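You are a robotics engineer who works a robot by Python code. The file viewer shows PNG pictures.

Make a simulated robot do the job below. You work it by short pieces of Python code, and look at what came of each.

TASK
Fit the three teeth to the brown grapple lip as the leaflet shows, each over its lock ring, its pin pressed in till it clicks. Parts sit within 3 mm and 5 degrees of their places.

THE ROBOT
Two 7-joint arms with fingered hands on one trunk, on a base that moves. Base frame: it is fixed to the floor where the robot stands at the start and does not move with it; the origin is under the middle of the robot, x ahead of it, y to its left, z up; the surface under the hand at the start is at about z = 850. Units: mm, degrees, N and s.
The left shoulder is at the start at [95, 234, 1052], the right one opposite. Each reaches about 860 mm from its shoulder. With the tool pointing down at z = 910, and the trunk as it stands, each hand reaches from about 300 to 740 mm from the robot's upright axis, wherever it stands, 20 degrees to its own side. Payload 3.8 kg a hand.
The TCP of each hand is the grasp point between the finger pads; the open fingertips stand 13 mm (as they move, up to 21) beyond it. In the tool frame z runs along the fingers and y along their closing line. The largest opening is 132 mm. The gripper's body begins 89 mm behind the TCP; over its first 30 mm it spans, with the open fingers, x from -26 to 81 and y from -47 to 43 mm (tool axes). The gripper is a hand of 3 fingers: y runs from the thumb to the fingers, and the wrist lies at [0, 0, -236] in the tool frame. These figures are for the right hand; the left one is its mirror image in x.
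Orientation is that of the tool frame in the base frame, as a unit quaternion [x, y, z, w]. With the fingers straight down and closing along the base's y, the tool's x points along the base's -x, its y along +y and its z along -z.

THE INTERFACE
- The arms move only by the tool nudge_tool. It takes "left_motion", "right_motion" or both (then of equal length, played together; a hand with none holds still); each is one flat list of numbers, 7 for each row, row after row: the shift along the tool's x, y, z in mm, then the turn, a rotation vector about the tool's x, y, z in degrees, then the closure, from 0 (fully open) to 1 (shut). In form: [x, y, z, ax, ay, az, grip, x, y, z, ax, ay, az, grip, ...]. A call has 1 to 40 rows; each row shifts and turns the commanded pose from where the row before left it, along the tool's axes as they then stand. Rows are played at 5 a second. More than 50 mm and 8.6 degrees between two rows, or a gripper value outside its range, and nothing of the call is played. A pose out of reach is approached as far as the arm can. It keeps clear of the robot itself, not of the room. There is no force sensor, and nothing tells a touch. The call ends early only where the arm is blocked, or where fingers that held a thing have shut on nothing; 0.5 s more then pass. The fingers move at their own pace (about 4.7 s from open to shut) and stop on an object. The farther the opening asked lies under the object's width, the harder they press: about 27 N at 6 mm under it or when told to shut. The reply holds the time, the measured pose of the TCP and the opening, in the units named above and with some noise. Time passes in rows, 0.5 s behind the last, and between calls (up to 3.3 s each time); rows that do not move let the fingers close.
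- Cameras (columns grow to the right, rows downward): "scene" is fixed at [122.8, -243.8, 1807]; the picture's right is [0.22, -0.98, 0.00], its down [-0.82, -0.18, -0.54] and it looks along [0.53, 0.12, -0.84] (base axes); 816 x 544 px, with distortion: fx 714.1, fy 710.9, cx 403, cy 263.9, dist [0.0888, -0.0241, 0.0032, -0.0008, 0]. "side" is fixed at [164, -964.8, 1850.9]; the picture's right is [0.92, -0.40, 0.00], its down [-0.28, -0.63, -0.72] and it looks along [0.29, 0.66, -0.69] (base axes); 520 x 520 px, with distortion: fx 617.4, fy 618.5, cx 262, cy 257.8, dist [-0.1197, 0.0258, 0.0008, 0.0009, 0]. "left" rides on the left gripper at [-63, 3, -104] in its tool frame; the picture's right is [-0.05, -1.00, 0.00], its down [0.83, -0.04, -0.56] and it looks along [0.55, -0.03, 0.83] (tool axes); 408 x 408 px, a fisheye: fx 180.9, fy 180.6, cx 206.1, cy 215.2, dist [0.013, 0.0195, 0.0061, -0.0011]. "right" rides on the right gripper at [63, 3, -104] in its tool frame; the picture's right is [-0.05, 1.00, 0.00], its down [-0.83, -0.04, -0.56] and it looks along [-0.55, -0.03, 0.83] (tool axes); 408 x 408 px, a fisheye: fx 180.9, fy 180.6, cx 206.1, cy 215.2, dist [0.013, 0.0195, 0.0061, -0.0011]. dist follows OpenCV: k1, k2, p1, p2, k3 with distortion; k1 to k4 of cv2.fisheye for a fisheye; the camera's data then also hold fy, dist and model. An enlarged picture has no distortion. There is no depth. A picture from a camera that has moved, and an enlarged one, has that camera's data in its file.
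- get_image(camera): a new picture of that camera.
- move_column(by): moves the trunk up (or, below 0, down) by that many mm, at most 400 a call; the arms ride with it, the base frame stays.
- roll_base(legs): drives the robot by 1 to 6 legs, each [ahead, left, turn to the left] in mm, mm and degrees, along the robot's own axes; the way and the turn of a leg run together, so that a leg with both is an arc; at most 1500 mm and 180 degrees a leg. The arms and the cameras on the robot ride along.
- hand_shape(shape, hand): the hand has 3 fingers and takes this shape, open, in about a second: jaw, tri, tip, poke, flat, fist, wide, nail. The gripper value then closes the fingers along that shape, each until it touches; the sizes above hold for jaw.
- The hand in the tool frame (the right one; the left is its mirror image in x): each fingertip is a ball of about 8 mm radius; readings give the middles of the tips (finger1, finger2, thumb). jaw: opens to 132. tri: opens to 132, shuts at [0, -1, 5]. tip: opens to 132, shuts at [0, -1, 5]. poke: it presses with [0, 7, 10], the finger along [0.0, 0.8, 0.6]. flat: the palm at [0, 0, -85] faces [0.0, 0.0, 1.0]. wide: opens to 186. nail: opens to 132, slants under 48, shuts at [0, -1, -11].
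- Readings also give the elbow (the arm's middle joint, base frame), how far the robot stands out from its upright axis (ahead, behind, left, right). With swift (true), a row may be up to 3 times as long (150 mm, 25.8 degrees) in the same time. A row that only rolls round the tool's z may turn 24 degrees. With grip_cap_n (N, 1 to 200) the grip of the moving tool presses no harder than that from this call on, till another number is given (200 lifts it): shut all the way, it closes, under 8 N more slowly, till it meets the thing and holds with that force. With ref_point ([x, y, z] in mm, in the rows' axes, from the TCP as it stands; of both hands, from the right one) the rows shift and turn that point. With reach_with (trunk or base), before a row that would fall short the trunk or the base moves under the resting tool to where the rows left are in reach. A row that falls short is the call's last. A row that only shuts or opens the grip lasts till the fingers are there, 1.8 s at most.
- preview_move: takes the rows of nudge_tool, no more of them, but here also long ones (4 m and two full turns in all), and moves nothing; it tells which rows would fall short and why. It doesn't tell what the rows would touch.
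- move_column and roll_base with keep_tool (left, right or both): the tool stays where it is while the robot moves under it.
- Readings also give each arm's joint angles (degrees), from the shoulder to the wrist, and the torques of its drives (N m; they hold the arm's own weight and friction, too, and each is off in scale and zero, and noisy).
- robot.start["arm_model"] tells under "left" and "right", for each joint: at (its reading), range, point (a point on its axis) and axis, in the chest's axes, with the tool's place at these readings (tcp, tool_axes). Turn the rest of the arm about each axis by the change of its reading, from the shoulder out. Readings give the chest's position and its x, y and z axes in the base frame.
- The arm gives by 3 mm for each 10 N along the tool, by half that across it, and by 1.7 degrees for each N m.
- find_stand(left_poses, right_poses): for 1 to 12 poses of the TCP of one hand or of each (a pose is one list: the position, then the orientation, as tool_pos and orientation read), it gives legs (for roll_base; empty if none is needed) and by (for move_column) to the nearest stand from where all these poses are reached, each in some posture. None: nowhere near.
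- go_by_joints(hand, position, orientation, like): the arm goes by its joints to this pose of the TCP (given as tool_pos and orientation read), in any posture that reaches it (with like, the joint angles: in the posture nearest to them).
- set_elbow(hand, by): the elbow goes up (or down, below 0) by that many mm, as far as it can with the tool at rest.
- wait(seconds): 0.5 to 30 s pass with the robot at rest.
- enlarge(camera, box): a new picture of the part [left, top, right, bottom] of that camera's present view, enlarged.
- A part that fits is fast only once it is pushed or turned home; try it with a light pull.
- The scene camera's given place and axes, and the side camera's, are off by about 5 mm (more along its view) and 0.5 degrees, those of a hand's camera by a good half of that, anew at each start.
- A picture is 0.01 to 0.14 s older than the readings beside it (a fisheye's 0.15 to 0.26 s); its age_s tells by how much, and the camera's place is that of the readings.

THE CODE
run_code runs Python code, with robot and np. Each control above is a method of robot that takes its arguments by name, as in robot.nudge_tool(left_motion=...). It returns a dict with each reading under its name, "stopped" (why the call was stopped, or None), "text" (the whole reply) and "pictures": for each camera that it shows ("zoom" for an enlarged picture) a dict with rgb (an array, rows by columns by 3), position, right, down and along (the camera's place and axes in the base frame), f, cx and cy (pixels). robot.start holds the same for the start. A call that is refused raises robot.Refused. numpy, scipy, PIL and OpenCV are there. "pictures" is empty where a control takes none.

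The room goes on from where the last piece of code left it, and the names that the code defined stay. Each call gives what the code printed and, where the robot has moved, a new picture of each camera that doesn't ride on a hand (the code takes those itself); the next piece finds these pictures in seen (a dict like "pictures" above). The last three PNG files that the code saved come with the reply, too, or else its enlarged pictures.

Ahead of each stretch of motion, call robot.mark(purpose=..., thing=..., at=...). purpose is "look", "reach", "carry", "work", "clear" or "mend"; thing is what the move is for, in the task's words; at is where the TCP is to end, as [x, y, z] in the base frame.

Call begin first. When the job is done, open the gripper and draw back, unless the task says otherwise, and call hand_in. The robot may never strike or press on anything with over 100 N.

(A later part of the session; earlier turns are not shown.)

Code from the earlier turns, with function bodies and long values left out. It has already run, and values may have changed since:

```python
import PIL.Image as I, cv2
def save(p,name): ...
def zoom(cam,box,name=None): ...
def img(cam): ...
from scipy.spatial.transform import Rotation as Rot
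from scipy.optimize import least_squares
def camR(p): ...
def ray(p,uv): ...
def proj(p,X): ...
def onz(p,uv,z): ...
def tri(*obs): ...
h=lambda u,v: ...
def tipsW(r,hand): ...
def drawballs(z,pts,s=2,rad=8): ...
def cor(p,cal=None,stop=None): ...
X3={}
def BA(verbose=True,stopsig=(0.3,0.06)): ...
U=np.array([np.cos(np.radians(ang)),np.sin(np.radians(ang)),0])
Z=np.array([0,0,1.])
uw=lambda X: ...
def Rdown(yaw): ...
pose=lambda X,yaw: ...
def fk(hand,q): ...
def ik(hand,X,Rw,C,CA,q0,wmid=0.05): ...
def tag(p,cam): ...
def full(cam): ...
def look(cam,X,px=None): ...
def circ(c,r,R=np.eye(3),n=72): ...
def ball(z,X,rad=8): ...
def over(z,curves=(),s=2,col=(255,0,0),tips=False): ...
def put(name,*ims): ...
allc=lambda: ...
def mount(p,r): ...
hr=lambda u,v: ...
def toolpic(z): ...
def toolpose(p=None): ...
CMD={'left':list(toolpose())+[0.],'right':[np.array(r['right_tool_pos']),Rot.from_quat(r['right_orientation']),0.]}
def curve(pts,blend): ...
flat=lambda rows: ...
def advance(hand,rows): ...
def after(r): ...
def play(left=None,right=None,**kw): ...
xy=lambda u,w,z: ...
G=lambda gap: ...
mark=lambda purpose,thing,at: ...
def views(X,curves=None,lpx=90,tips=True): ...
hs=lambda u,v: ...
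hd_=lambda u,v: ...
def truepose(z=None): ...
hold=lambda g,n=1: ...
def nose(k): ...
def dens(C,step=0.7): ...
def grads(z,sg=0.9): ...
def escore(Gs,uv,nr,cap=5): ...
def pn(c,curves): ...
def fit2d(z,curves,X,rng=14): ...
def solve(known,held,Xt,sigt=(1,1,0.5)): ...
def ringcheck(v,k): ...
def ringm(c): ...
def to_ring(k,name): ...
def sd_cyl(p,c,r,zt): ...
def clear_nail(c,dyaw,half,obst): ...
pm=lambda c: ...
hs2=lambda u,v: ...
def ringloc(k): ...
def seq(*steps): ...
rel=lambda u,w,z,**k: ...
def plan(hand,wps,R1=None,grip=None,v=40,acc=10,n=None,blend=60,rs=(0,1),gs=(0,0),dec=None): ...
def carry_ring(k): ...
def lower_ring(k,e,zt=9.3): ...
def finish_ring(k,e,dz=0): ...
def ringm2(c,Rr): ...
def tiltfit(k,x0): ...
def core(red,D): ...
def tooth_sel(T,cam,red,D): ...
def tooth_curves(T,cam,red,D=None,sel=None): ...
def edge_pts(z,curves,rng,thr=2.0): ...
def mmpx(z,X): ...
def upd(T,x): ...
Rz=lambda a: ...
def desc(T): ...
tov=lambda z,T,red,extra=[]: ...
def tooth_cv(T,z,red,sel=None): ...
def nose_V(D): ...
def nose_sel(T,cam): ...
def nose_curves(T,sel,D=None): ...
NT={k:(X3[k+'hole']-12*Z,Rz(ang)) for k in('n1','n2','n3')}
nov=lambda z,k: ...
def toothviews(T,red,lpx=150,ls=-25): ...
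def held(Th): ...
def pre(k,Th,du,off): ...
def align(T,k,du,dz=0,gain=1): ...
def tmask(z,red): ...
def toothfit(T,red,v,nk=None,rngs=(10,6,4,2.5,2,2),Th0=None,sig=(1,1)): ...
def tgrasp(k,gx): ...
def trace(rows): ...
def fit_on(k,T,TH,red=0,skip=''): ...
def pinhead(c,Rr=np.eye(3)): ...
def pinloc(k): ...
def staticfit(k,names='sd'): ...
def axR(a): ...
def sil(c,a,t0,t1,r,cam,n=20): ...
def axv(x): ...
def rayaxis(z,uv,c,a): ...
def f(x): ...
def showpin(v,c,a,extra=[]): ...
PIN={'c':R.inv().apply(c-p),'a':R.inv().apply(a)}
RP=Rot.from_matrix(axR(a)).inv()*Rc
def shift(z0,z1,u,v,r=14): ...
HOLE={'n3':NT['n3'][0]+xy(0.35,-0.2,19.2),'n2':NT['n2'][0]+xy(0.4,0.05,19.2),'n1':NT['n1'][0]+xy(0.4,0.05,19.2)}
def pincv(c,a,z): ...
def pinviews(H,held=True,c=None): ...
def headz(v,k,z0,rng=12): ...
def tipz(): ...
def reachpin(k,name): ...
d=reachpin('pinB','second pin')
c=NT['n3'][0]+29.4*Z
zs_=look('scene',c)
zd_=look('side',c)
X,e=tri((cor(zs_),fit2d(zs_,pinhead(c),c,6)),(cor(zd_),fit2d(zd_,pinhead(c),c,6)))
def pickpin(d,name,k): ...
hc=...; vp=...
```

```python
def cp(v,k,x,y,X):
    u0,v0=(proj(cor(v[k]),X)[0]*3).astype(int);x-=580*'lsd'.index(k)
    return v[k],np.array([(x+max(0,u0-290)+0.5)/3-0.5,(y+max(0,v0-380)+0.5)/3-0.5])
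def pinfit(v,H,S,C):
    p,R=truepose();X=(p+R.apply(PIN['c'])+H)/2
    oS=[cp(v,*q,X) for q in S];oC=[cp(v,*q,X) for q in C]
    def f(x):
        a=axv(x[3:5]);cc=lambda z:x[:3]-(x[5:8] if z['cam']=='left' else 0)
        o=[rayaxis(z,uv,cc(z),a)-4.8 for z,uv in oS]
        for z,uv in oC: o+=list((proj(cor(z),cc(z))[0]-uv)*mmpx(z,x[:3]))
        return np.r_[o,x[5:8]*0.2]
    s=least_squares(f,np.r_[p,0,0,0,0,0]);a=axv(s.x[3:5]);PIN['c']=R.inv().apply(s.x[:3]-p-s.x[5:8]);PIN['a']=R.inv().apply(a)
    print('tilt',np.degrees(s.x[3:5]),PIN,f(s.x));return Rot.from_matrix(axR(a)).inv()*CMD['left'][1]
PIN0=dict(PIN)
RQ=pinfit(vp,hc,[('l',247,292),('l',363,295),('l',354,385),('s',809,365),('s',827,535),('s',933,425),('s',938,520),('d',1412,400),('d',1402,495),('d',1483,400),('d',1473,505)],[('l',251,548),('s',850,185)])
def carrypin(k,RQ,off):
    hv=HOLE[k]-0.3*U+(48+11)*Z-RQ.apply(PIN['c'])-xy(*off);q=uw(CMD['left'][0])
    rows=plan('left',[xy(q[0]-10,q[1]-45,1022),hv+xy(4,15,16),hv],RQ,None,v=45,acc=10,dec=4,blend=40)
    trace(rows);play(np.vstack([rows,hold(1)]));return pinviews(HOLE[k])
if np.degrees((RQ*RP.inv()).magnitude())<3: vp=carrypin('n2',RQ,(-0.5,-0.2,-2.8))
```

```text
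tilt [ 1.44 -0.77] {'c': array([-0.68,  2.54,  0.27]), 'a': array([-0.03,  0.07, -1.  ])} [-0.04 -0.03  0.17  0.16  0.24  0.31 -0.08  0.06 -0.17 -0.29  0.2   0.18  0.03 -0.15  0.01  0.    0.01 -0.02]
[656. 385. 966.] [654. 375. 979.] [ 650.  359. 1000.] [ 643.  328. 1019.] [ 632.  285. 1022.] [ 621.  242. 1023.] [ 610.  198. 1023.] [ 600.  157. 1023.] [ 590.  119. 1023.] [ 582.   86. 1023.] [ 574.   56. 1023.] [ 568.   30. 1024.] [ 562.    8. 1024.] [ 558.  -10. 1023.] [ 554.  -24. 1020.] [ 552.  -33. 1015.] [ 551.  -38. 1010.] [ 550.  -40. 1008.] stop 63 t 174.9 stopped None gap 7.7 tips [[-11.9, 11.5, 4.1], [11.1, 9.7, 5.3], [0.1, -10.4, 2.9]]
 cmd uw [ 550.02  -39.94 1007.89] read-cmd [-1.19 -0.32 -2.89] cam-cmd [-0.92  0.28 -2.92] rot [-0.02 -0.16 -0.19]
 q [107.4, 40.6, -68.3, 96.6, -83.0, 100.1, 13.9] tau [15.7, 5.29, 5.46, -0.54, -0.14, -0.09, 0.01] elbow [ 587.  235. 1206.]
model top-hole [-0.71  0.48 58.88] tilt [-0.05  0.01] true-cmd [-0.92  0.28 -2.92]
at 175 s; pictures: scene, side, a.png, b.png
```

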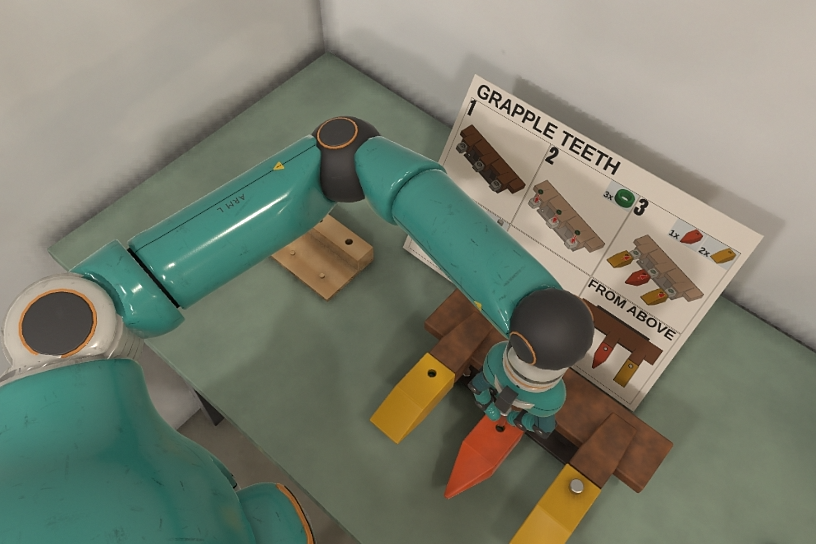

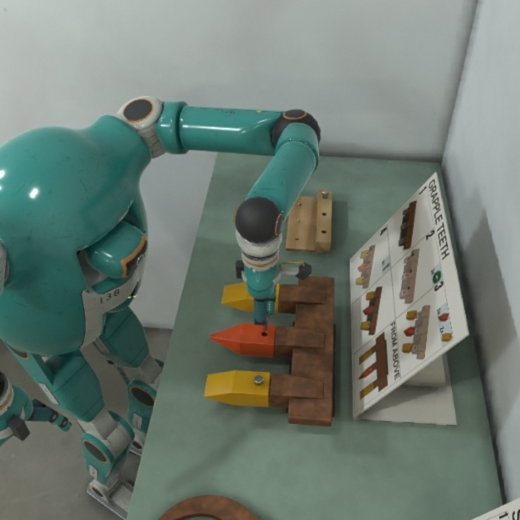

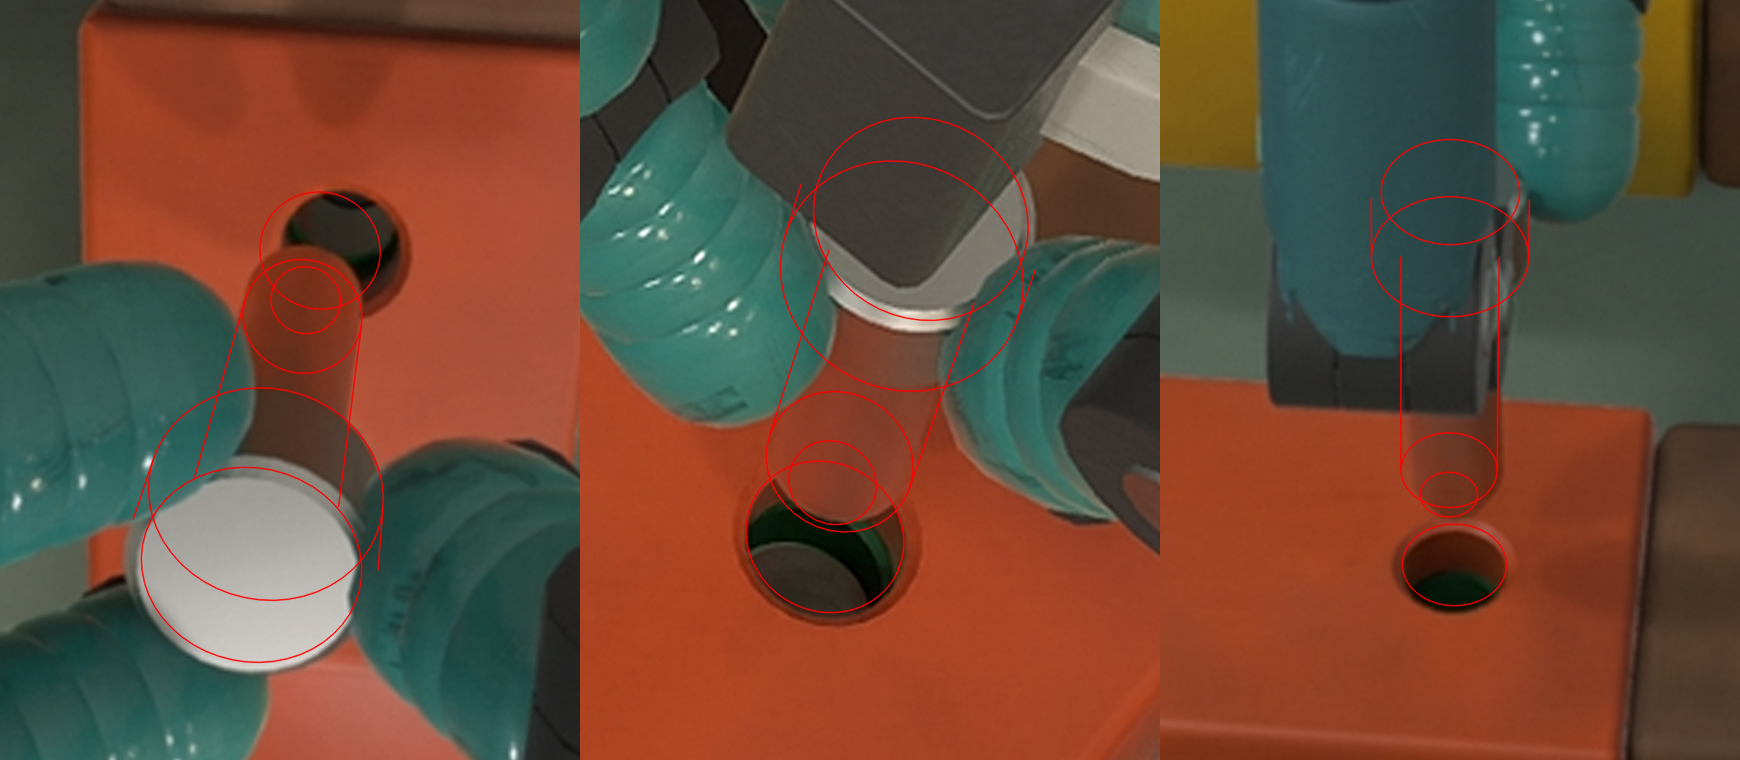

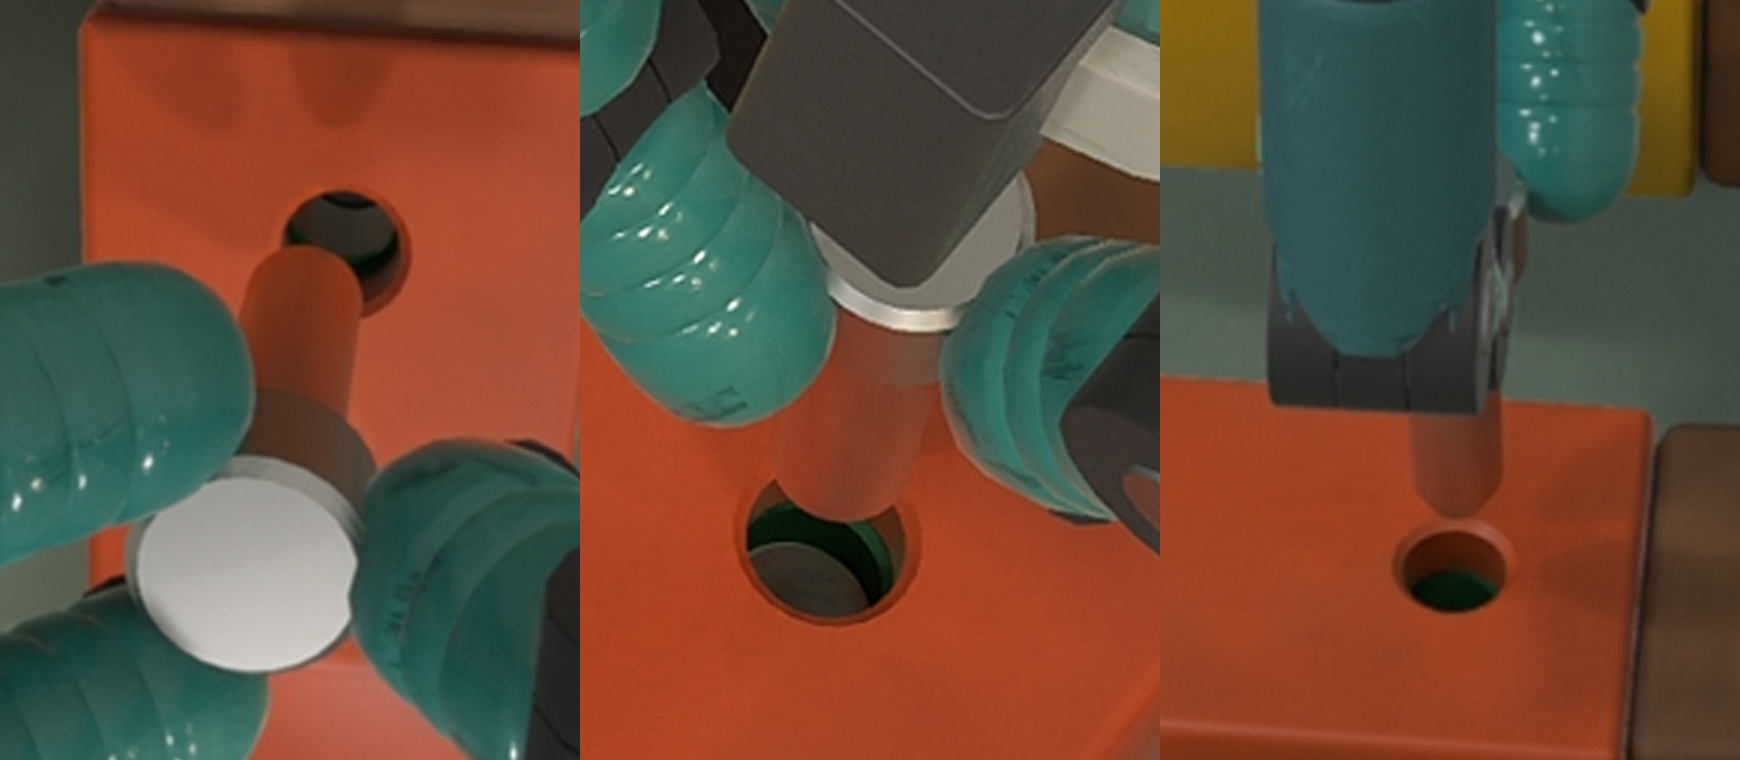

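```python
print([vp[k].get('age_s') for k in vp])
vp=pinviews(HOLE['n2'])
```

```text
[0.178, 0.039, 0.034]
model top-hole [-0.71  0.48 58.88] tilt [-0.05  0.01] true-cmd [-0.92  0.28 -2.92]
at 175 s; pictures: a.png, b.png
```

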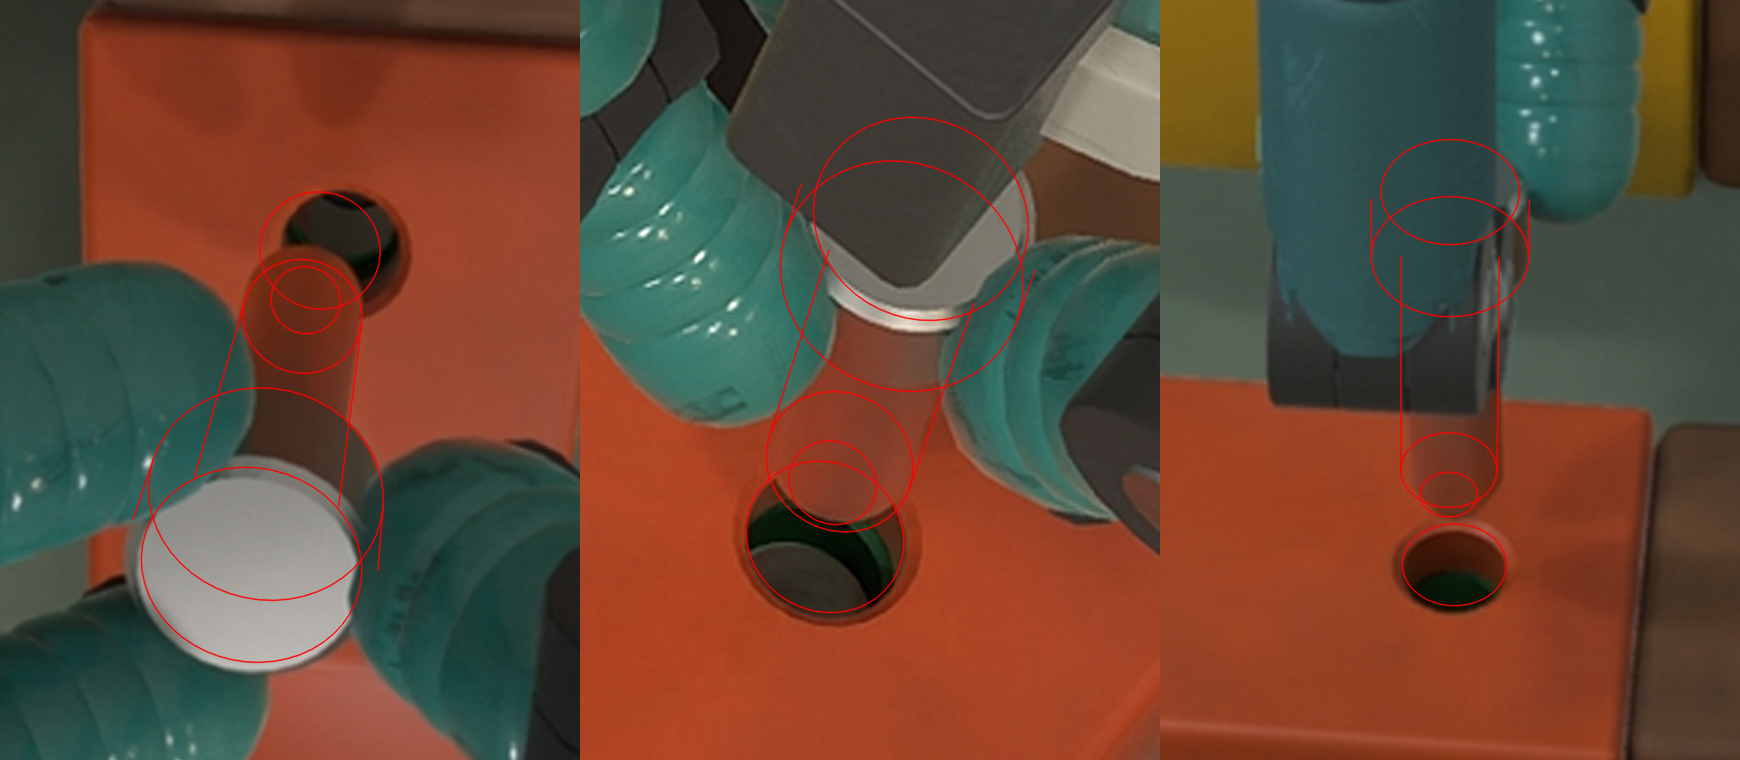

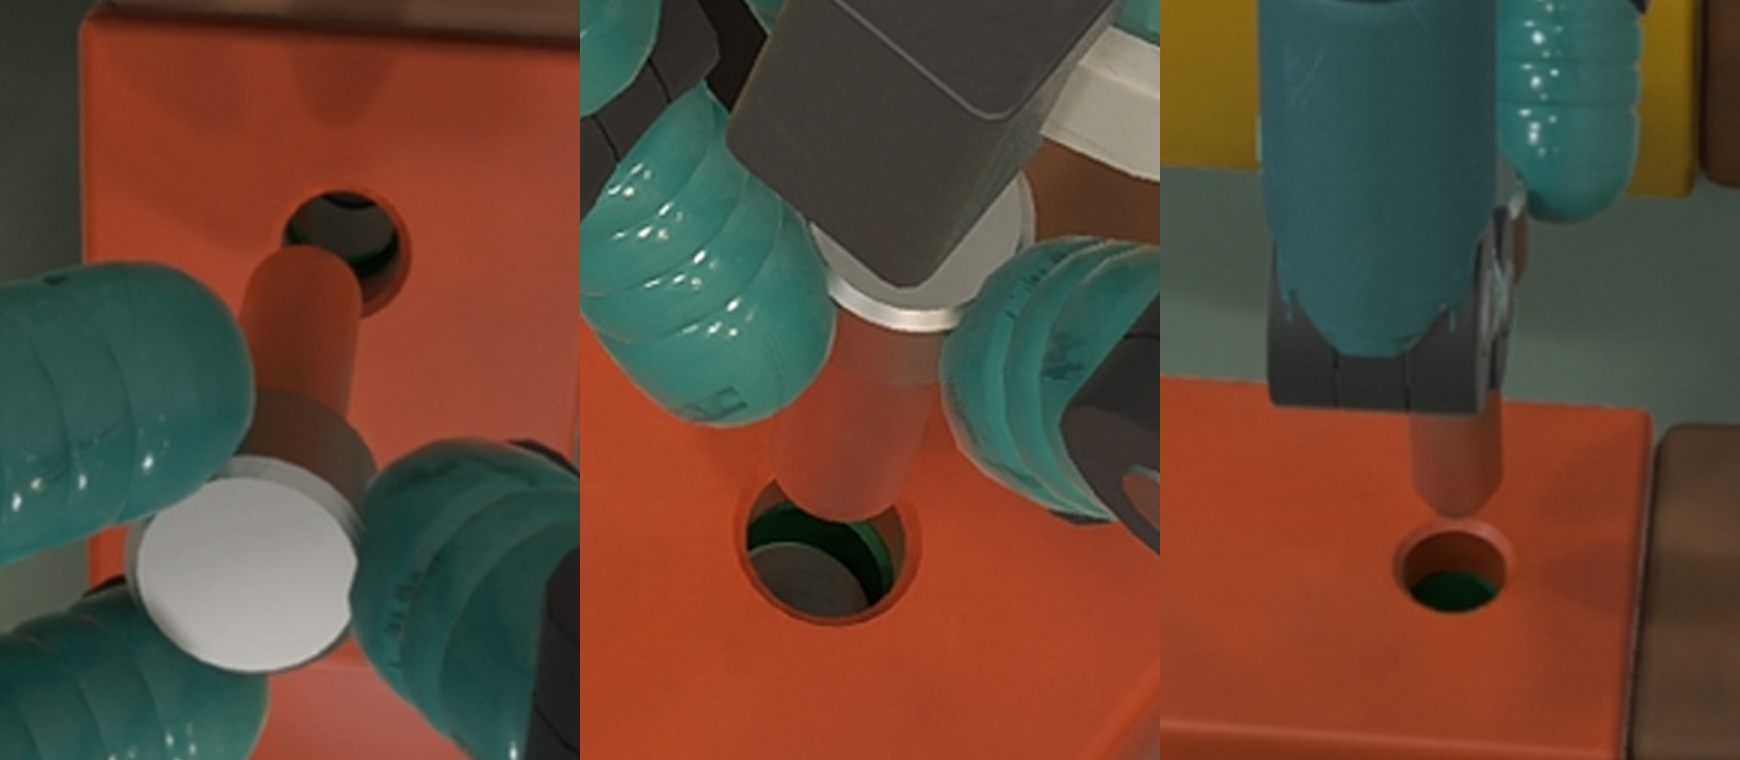

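```python
KK='n2';p0=CMD['left'][0]
r=play(seq(lambda:plan('left',[p0+xy(0.1,-1.3,-5),p0+xy(0.6,-1.3,-38)],v=5,acc=2.5,dec=2.5,blend=3)))
print(tipz())
vp=pinviews(HOLE['n2'])
```

```text
stop 64 t 177.1 stopped None gap 8.3 tips [[-11.9, 11.5, 4.1], [12.4, 9.2, 5.5], [0.1, -10.4, 2.9]]
 cmd uw [550.62 -41.24 969.89] read-cmd [-1.52 -1.16  2.01] cam-cmd [-1.12 -1.21  1.47] rot [-0.31 -0.25 -0.22]
 q [104.4, 39.7, -70.1, 97.2, -86.2, 97.4, 14.2] tau [13.04, 3.74, 3.5, -0.26, -0.18, -0.31, -0.02] elbow [ 589.  238. 1190.]
[array([11.25,  6.92, 22.58]), array([-12.99,   4.81,  20.22]), array([ -0.81, -14.97,  21.93])]
model top-hole [-0.31 -2.31 25.26] tilt [-0.14  0.31] true-cmd [-1.12 -1.21  1.47]
at 177 s; pictures: scene, side, a.png, b.png
```

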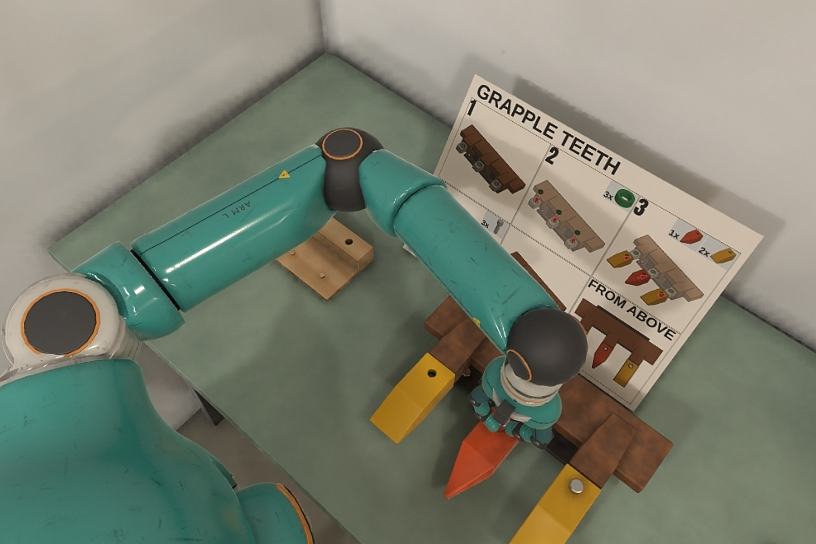

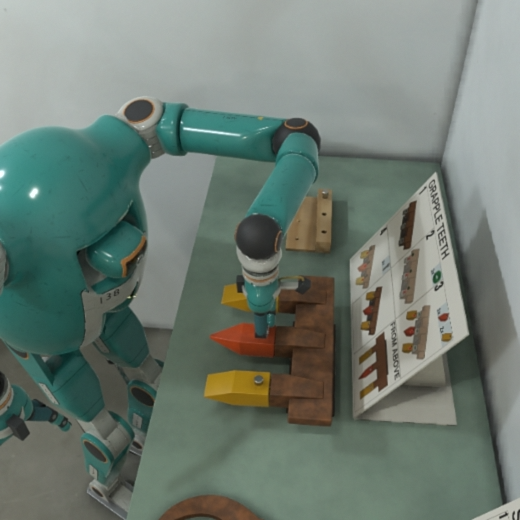

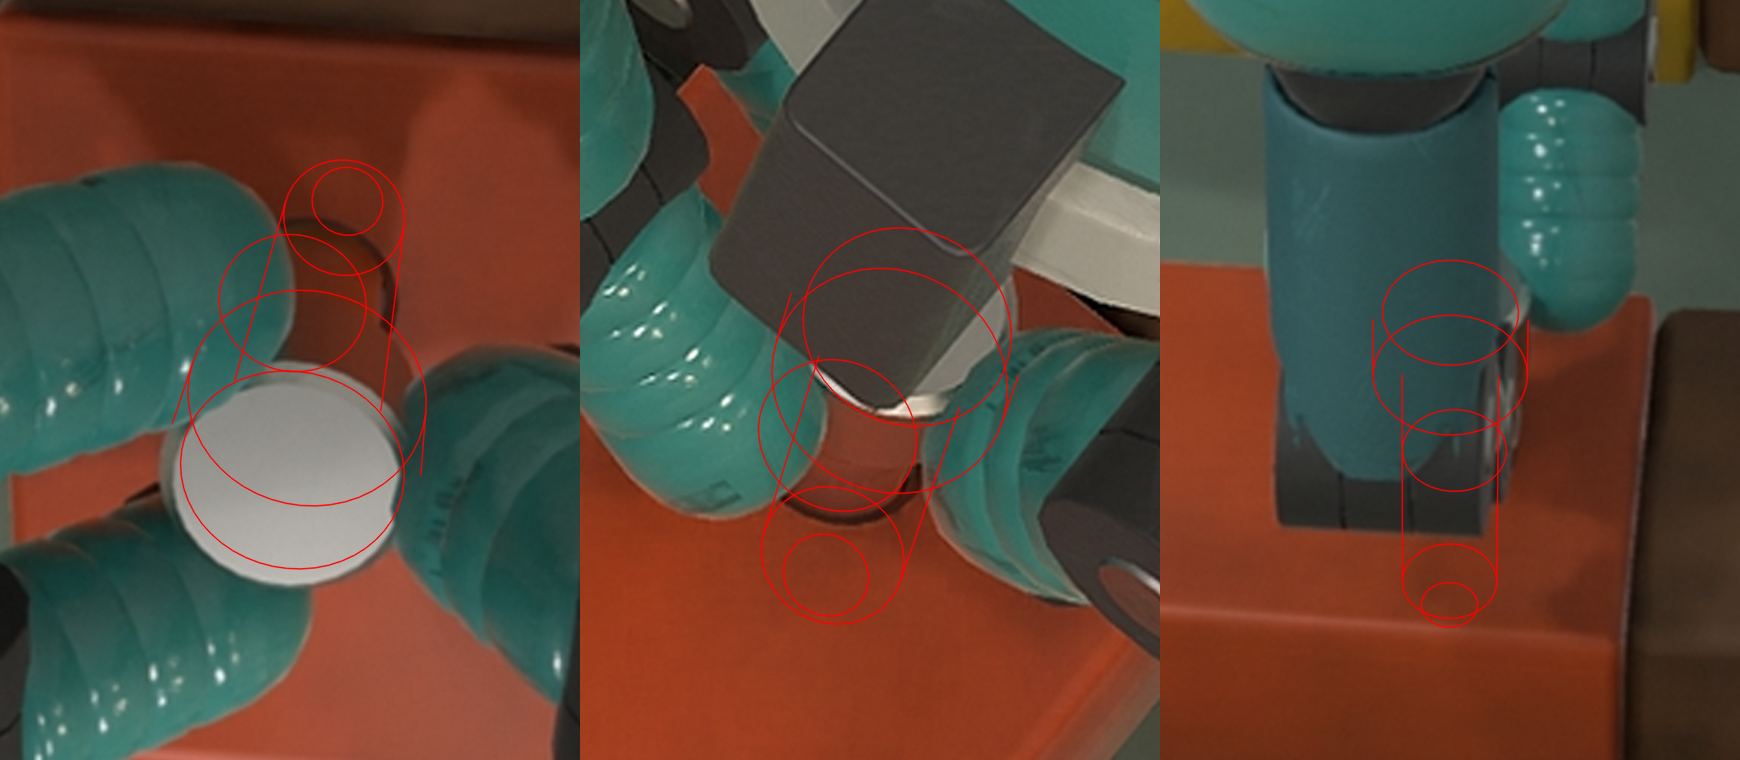

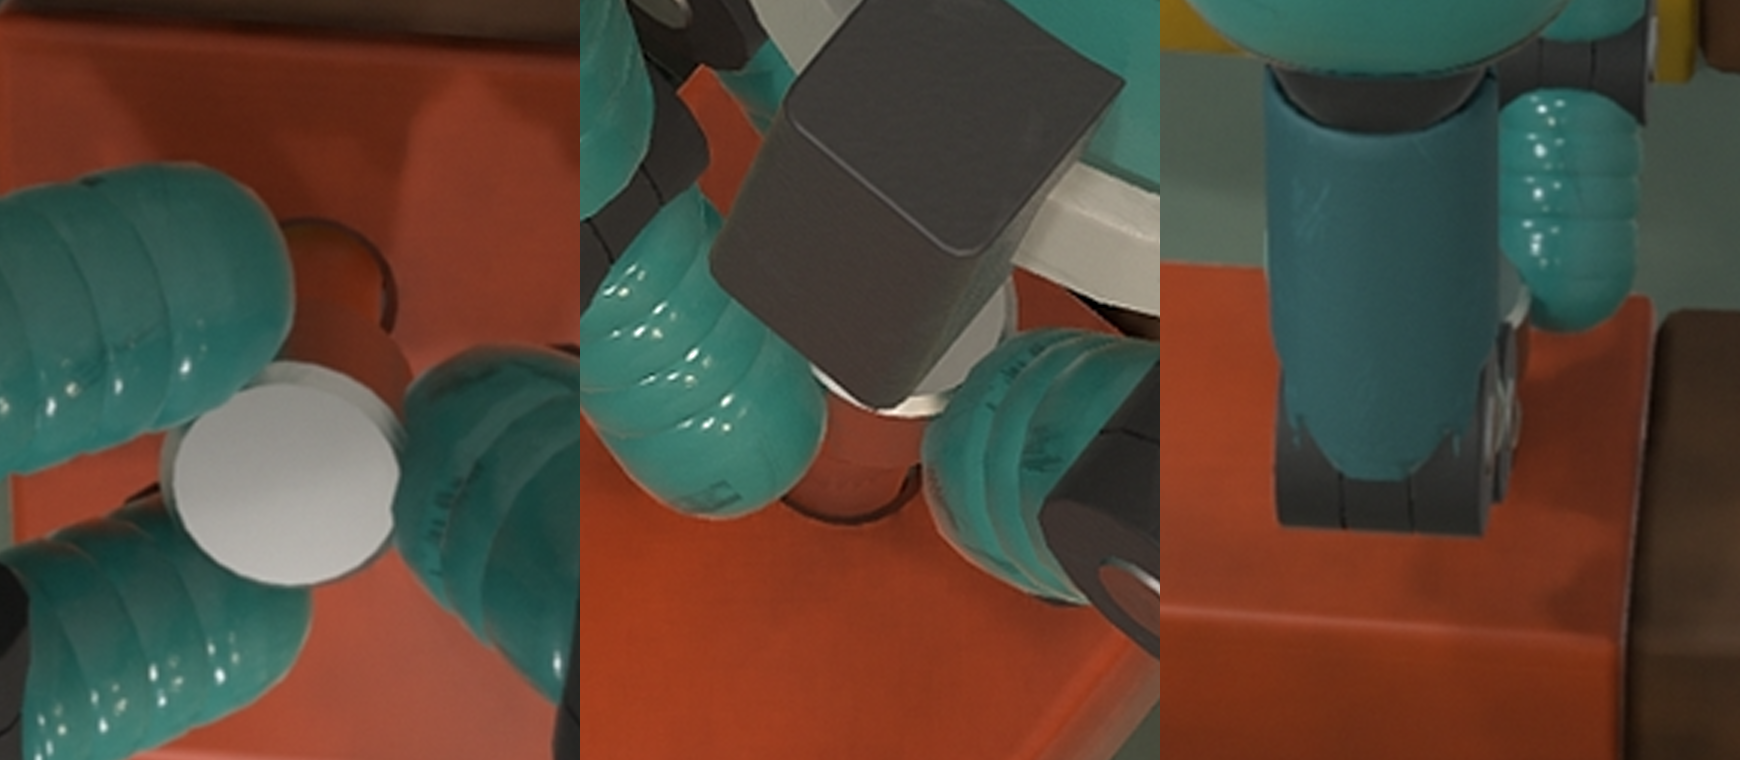

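```python
def presspin(k,name,ztop,zend=29.3):
    n=NT[k][0];up=n+xy(0.8,-0.7,19.3+ztop+16.5);dn=n+xy(1.2,-0.2,zend)
    mark('work',name,n+37*Z)
    r=play(seq(rel(0,0,4,v=4,acc=4),lambda:plan('left',[CMD['left'][0]+7*Z,up],RP,G(14),v=7,acc=4,blend=5),lambda:hold(1),
      lambda:plan('left',[dn],v=4,acc=3,dec=1.2),lambda:hold(1)),grip_cap_n=200)
    print(tipz());return pinviews(HOLE[k],False,n+30*Z)
vp=presspin('n2','second pin',27)
```

```text
stop 65 t 181.7 stopped None gap 0.0 tips [[-12.1, 0.9, 1.2], [11.9, 0.9, 3.5], [0.1, -0.4, -0.6]]
 cmd uw [551.3  -37.84 956.12] read-cmd [-2.64 -3.55 10.18] cam-cmd [-1.76 -2.21 10.52] rot [-0.59 -0.43 -0.02]
 q [104.6, 39.9, -71.2, 96.2, -85.0, 96.6, 13.1] tau [5.79, 1.96, -2.42, 0.09, -0.42, -1.09, -0.06] elbow [ 586.  237. 1184.]
[array([11.11, -2.1 , 19.36]), array([-12.86,  -1.92,  16.79]), array([-1.11, -3.52, 20.92])]
model top-hole [-0.4  -0.05 10.8 ] tilt [0. 0.] true-cmd [-1.76 -2.21 10.52]
at 182 s; pictures: scene, side, a.png, b.png
```

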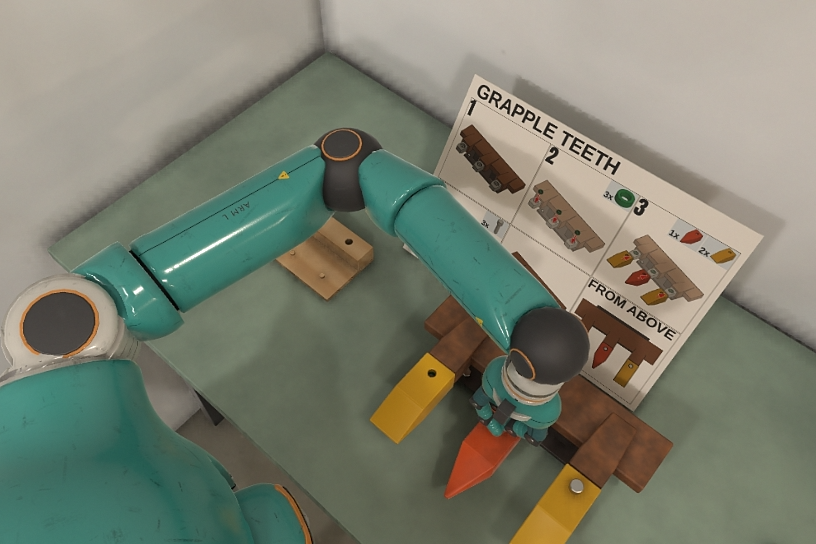

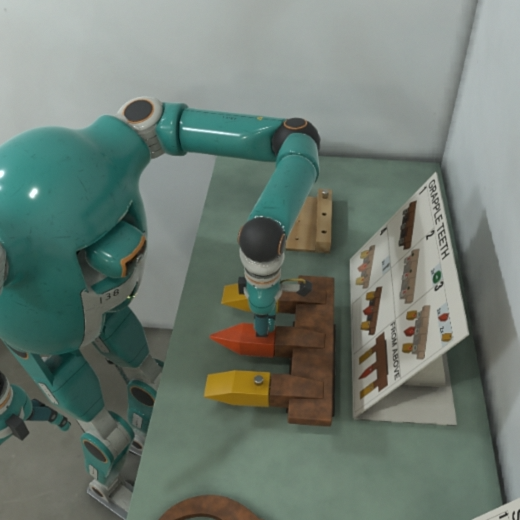

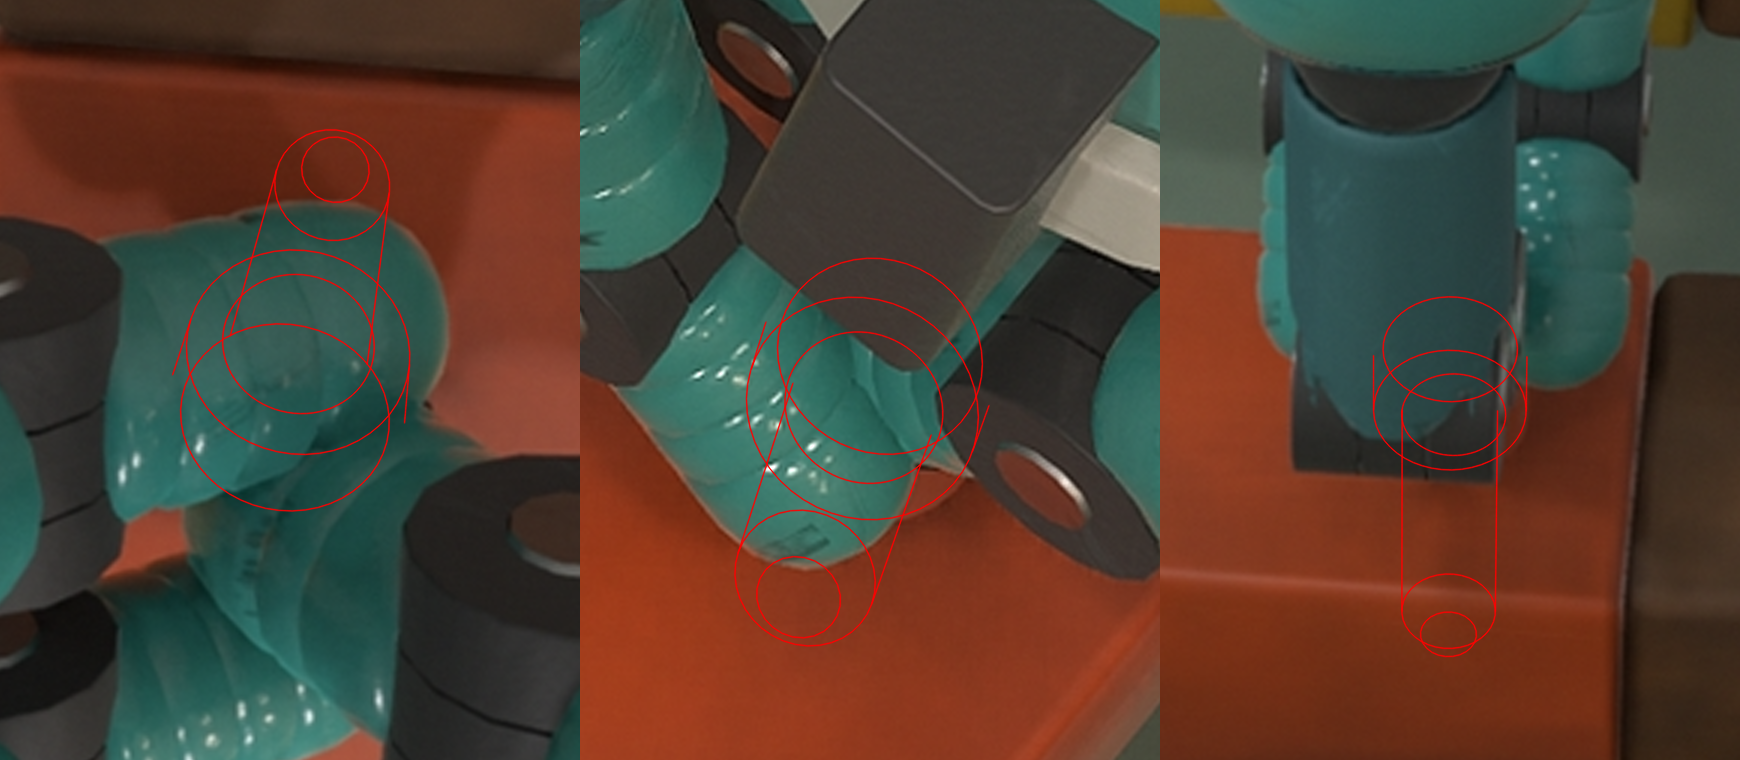

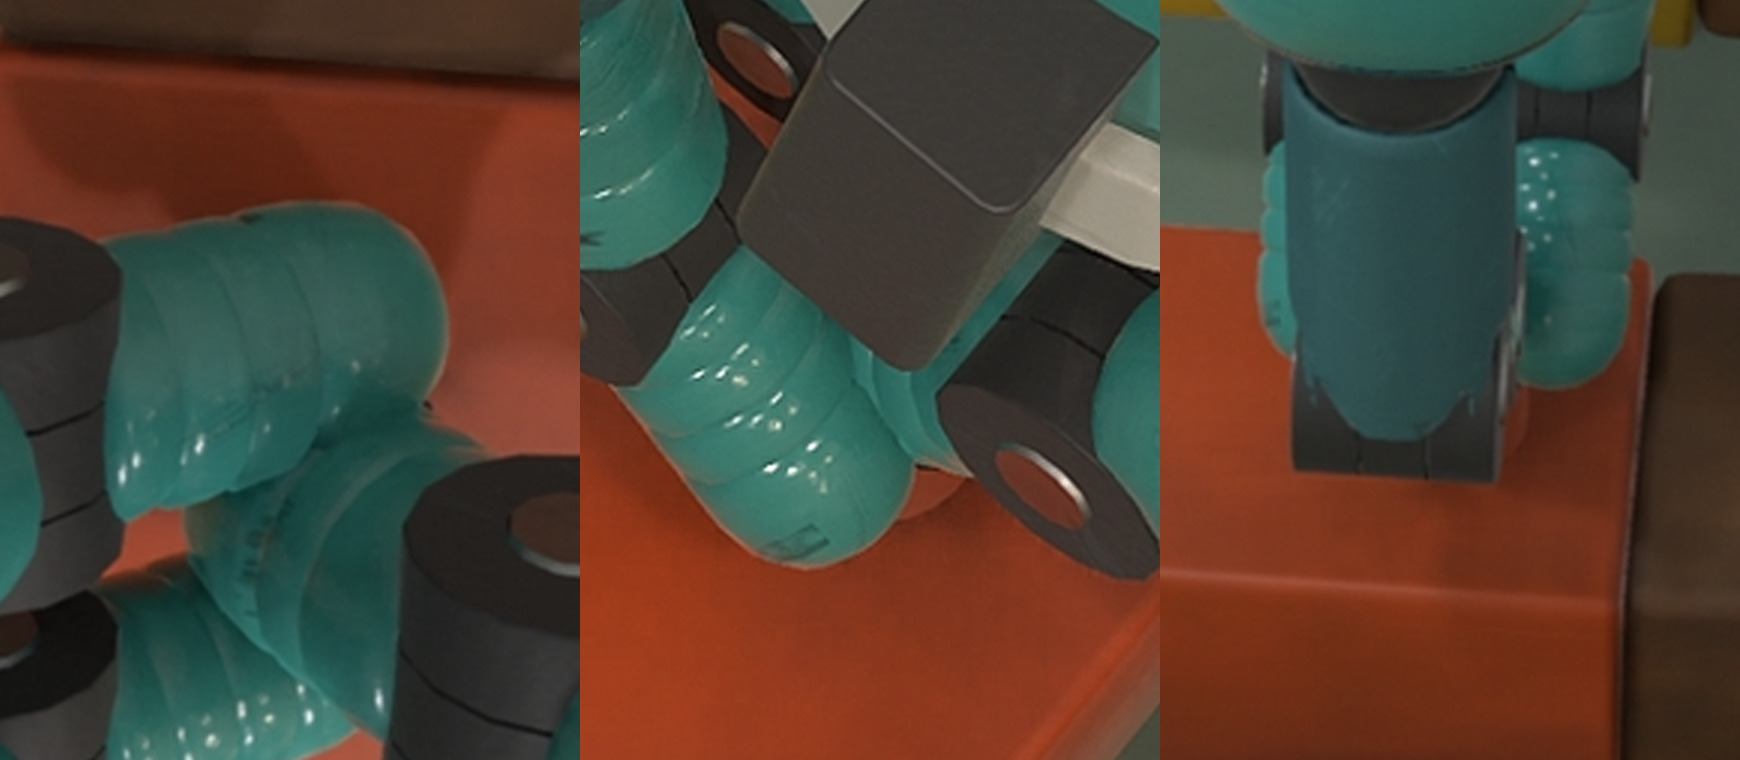

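```python
va=vp
r=play(seq(rel(0.4,0.3,-7,v=2,acc=2)))
print(tipz());vp=pinviews(HOLE['n2'],False,NT['n2'][0]+30*Z)
Xm=(HOLE['n2']+NT['n2'][0]+30*Z)/2
ims=[]
for v in(va,vp):
    col=[]
    for q in(('s',940,490),('d',1520,420)):
        z,uv=cp(v,*q,Xm);u0,v0=uv.astype(int);col.append((255*(cv2.resize(z['rgb'][v0-25:v0+25,u0-35:u0+35],None,fx=10,fy=10,interpolation=cv2.INTER_CUBIC)/255.)**0.7).astype(np.uint8))
    ims.append(np.vstack(col))
put('a.png',*ims)
```

```text
stop 66 t 182.8 stopped None gap 0.0 tips [[-12.1, 0.9, 1.2], [11.9, 0.9, 3.5], [0.1, -0.4, -0.6]]
 cmd uw [551.7  -37.54 949.12] read-cmd [-3.08 -3.99 16.68] cam-cmd [-2.02 -3.16 15.53] rot [-0.77 -0.59 -0.03]
 q [104.4, 39.9, -71.2, 96.3, -85.2, 96.4, 13.2] tau [-0.26, 0.23, -6.18, -0.32, -0.73, -1.28, -0.13] elbow [ 588.  237. 1188.]
[array([11.17, -2.49, 18.14]), array([-12.8 ,  -2.32,  15.51]), array([-1.06, -3.91, 19.67])]
model top-hole [-0.4  -0.05 10.8 ] tilt [0. 0.] true-cmd [-2.02 -3.16 15.53]
at 183 s; pictures: scene, side, b.png, a.png
```

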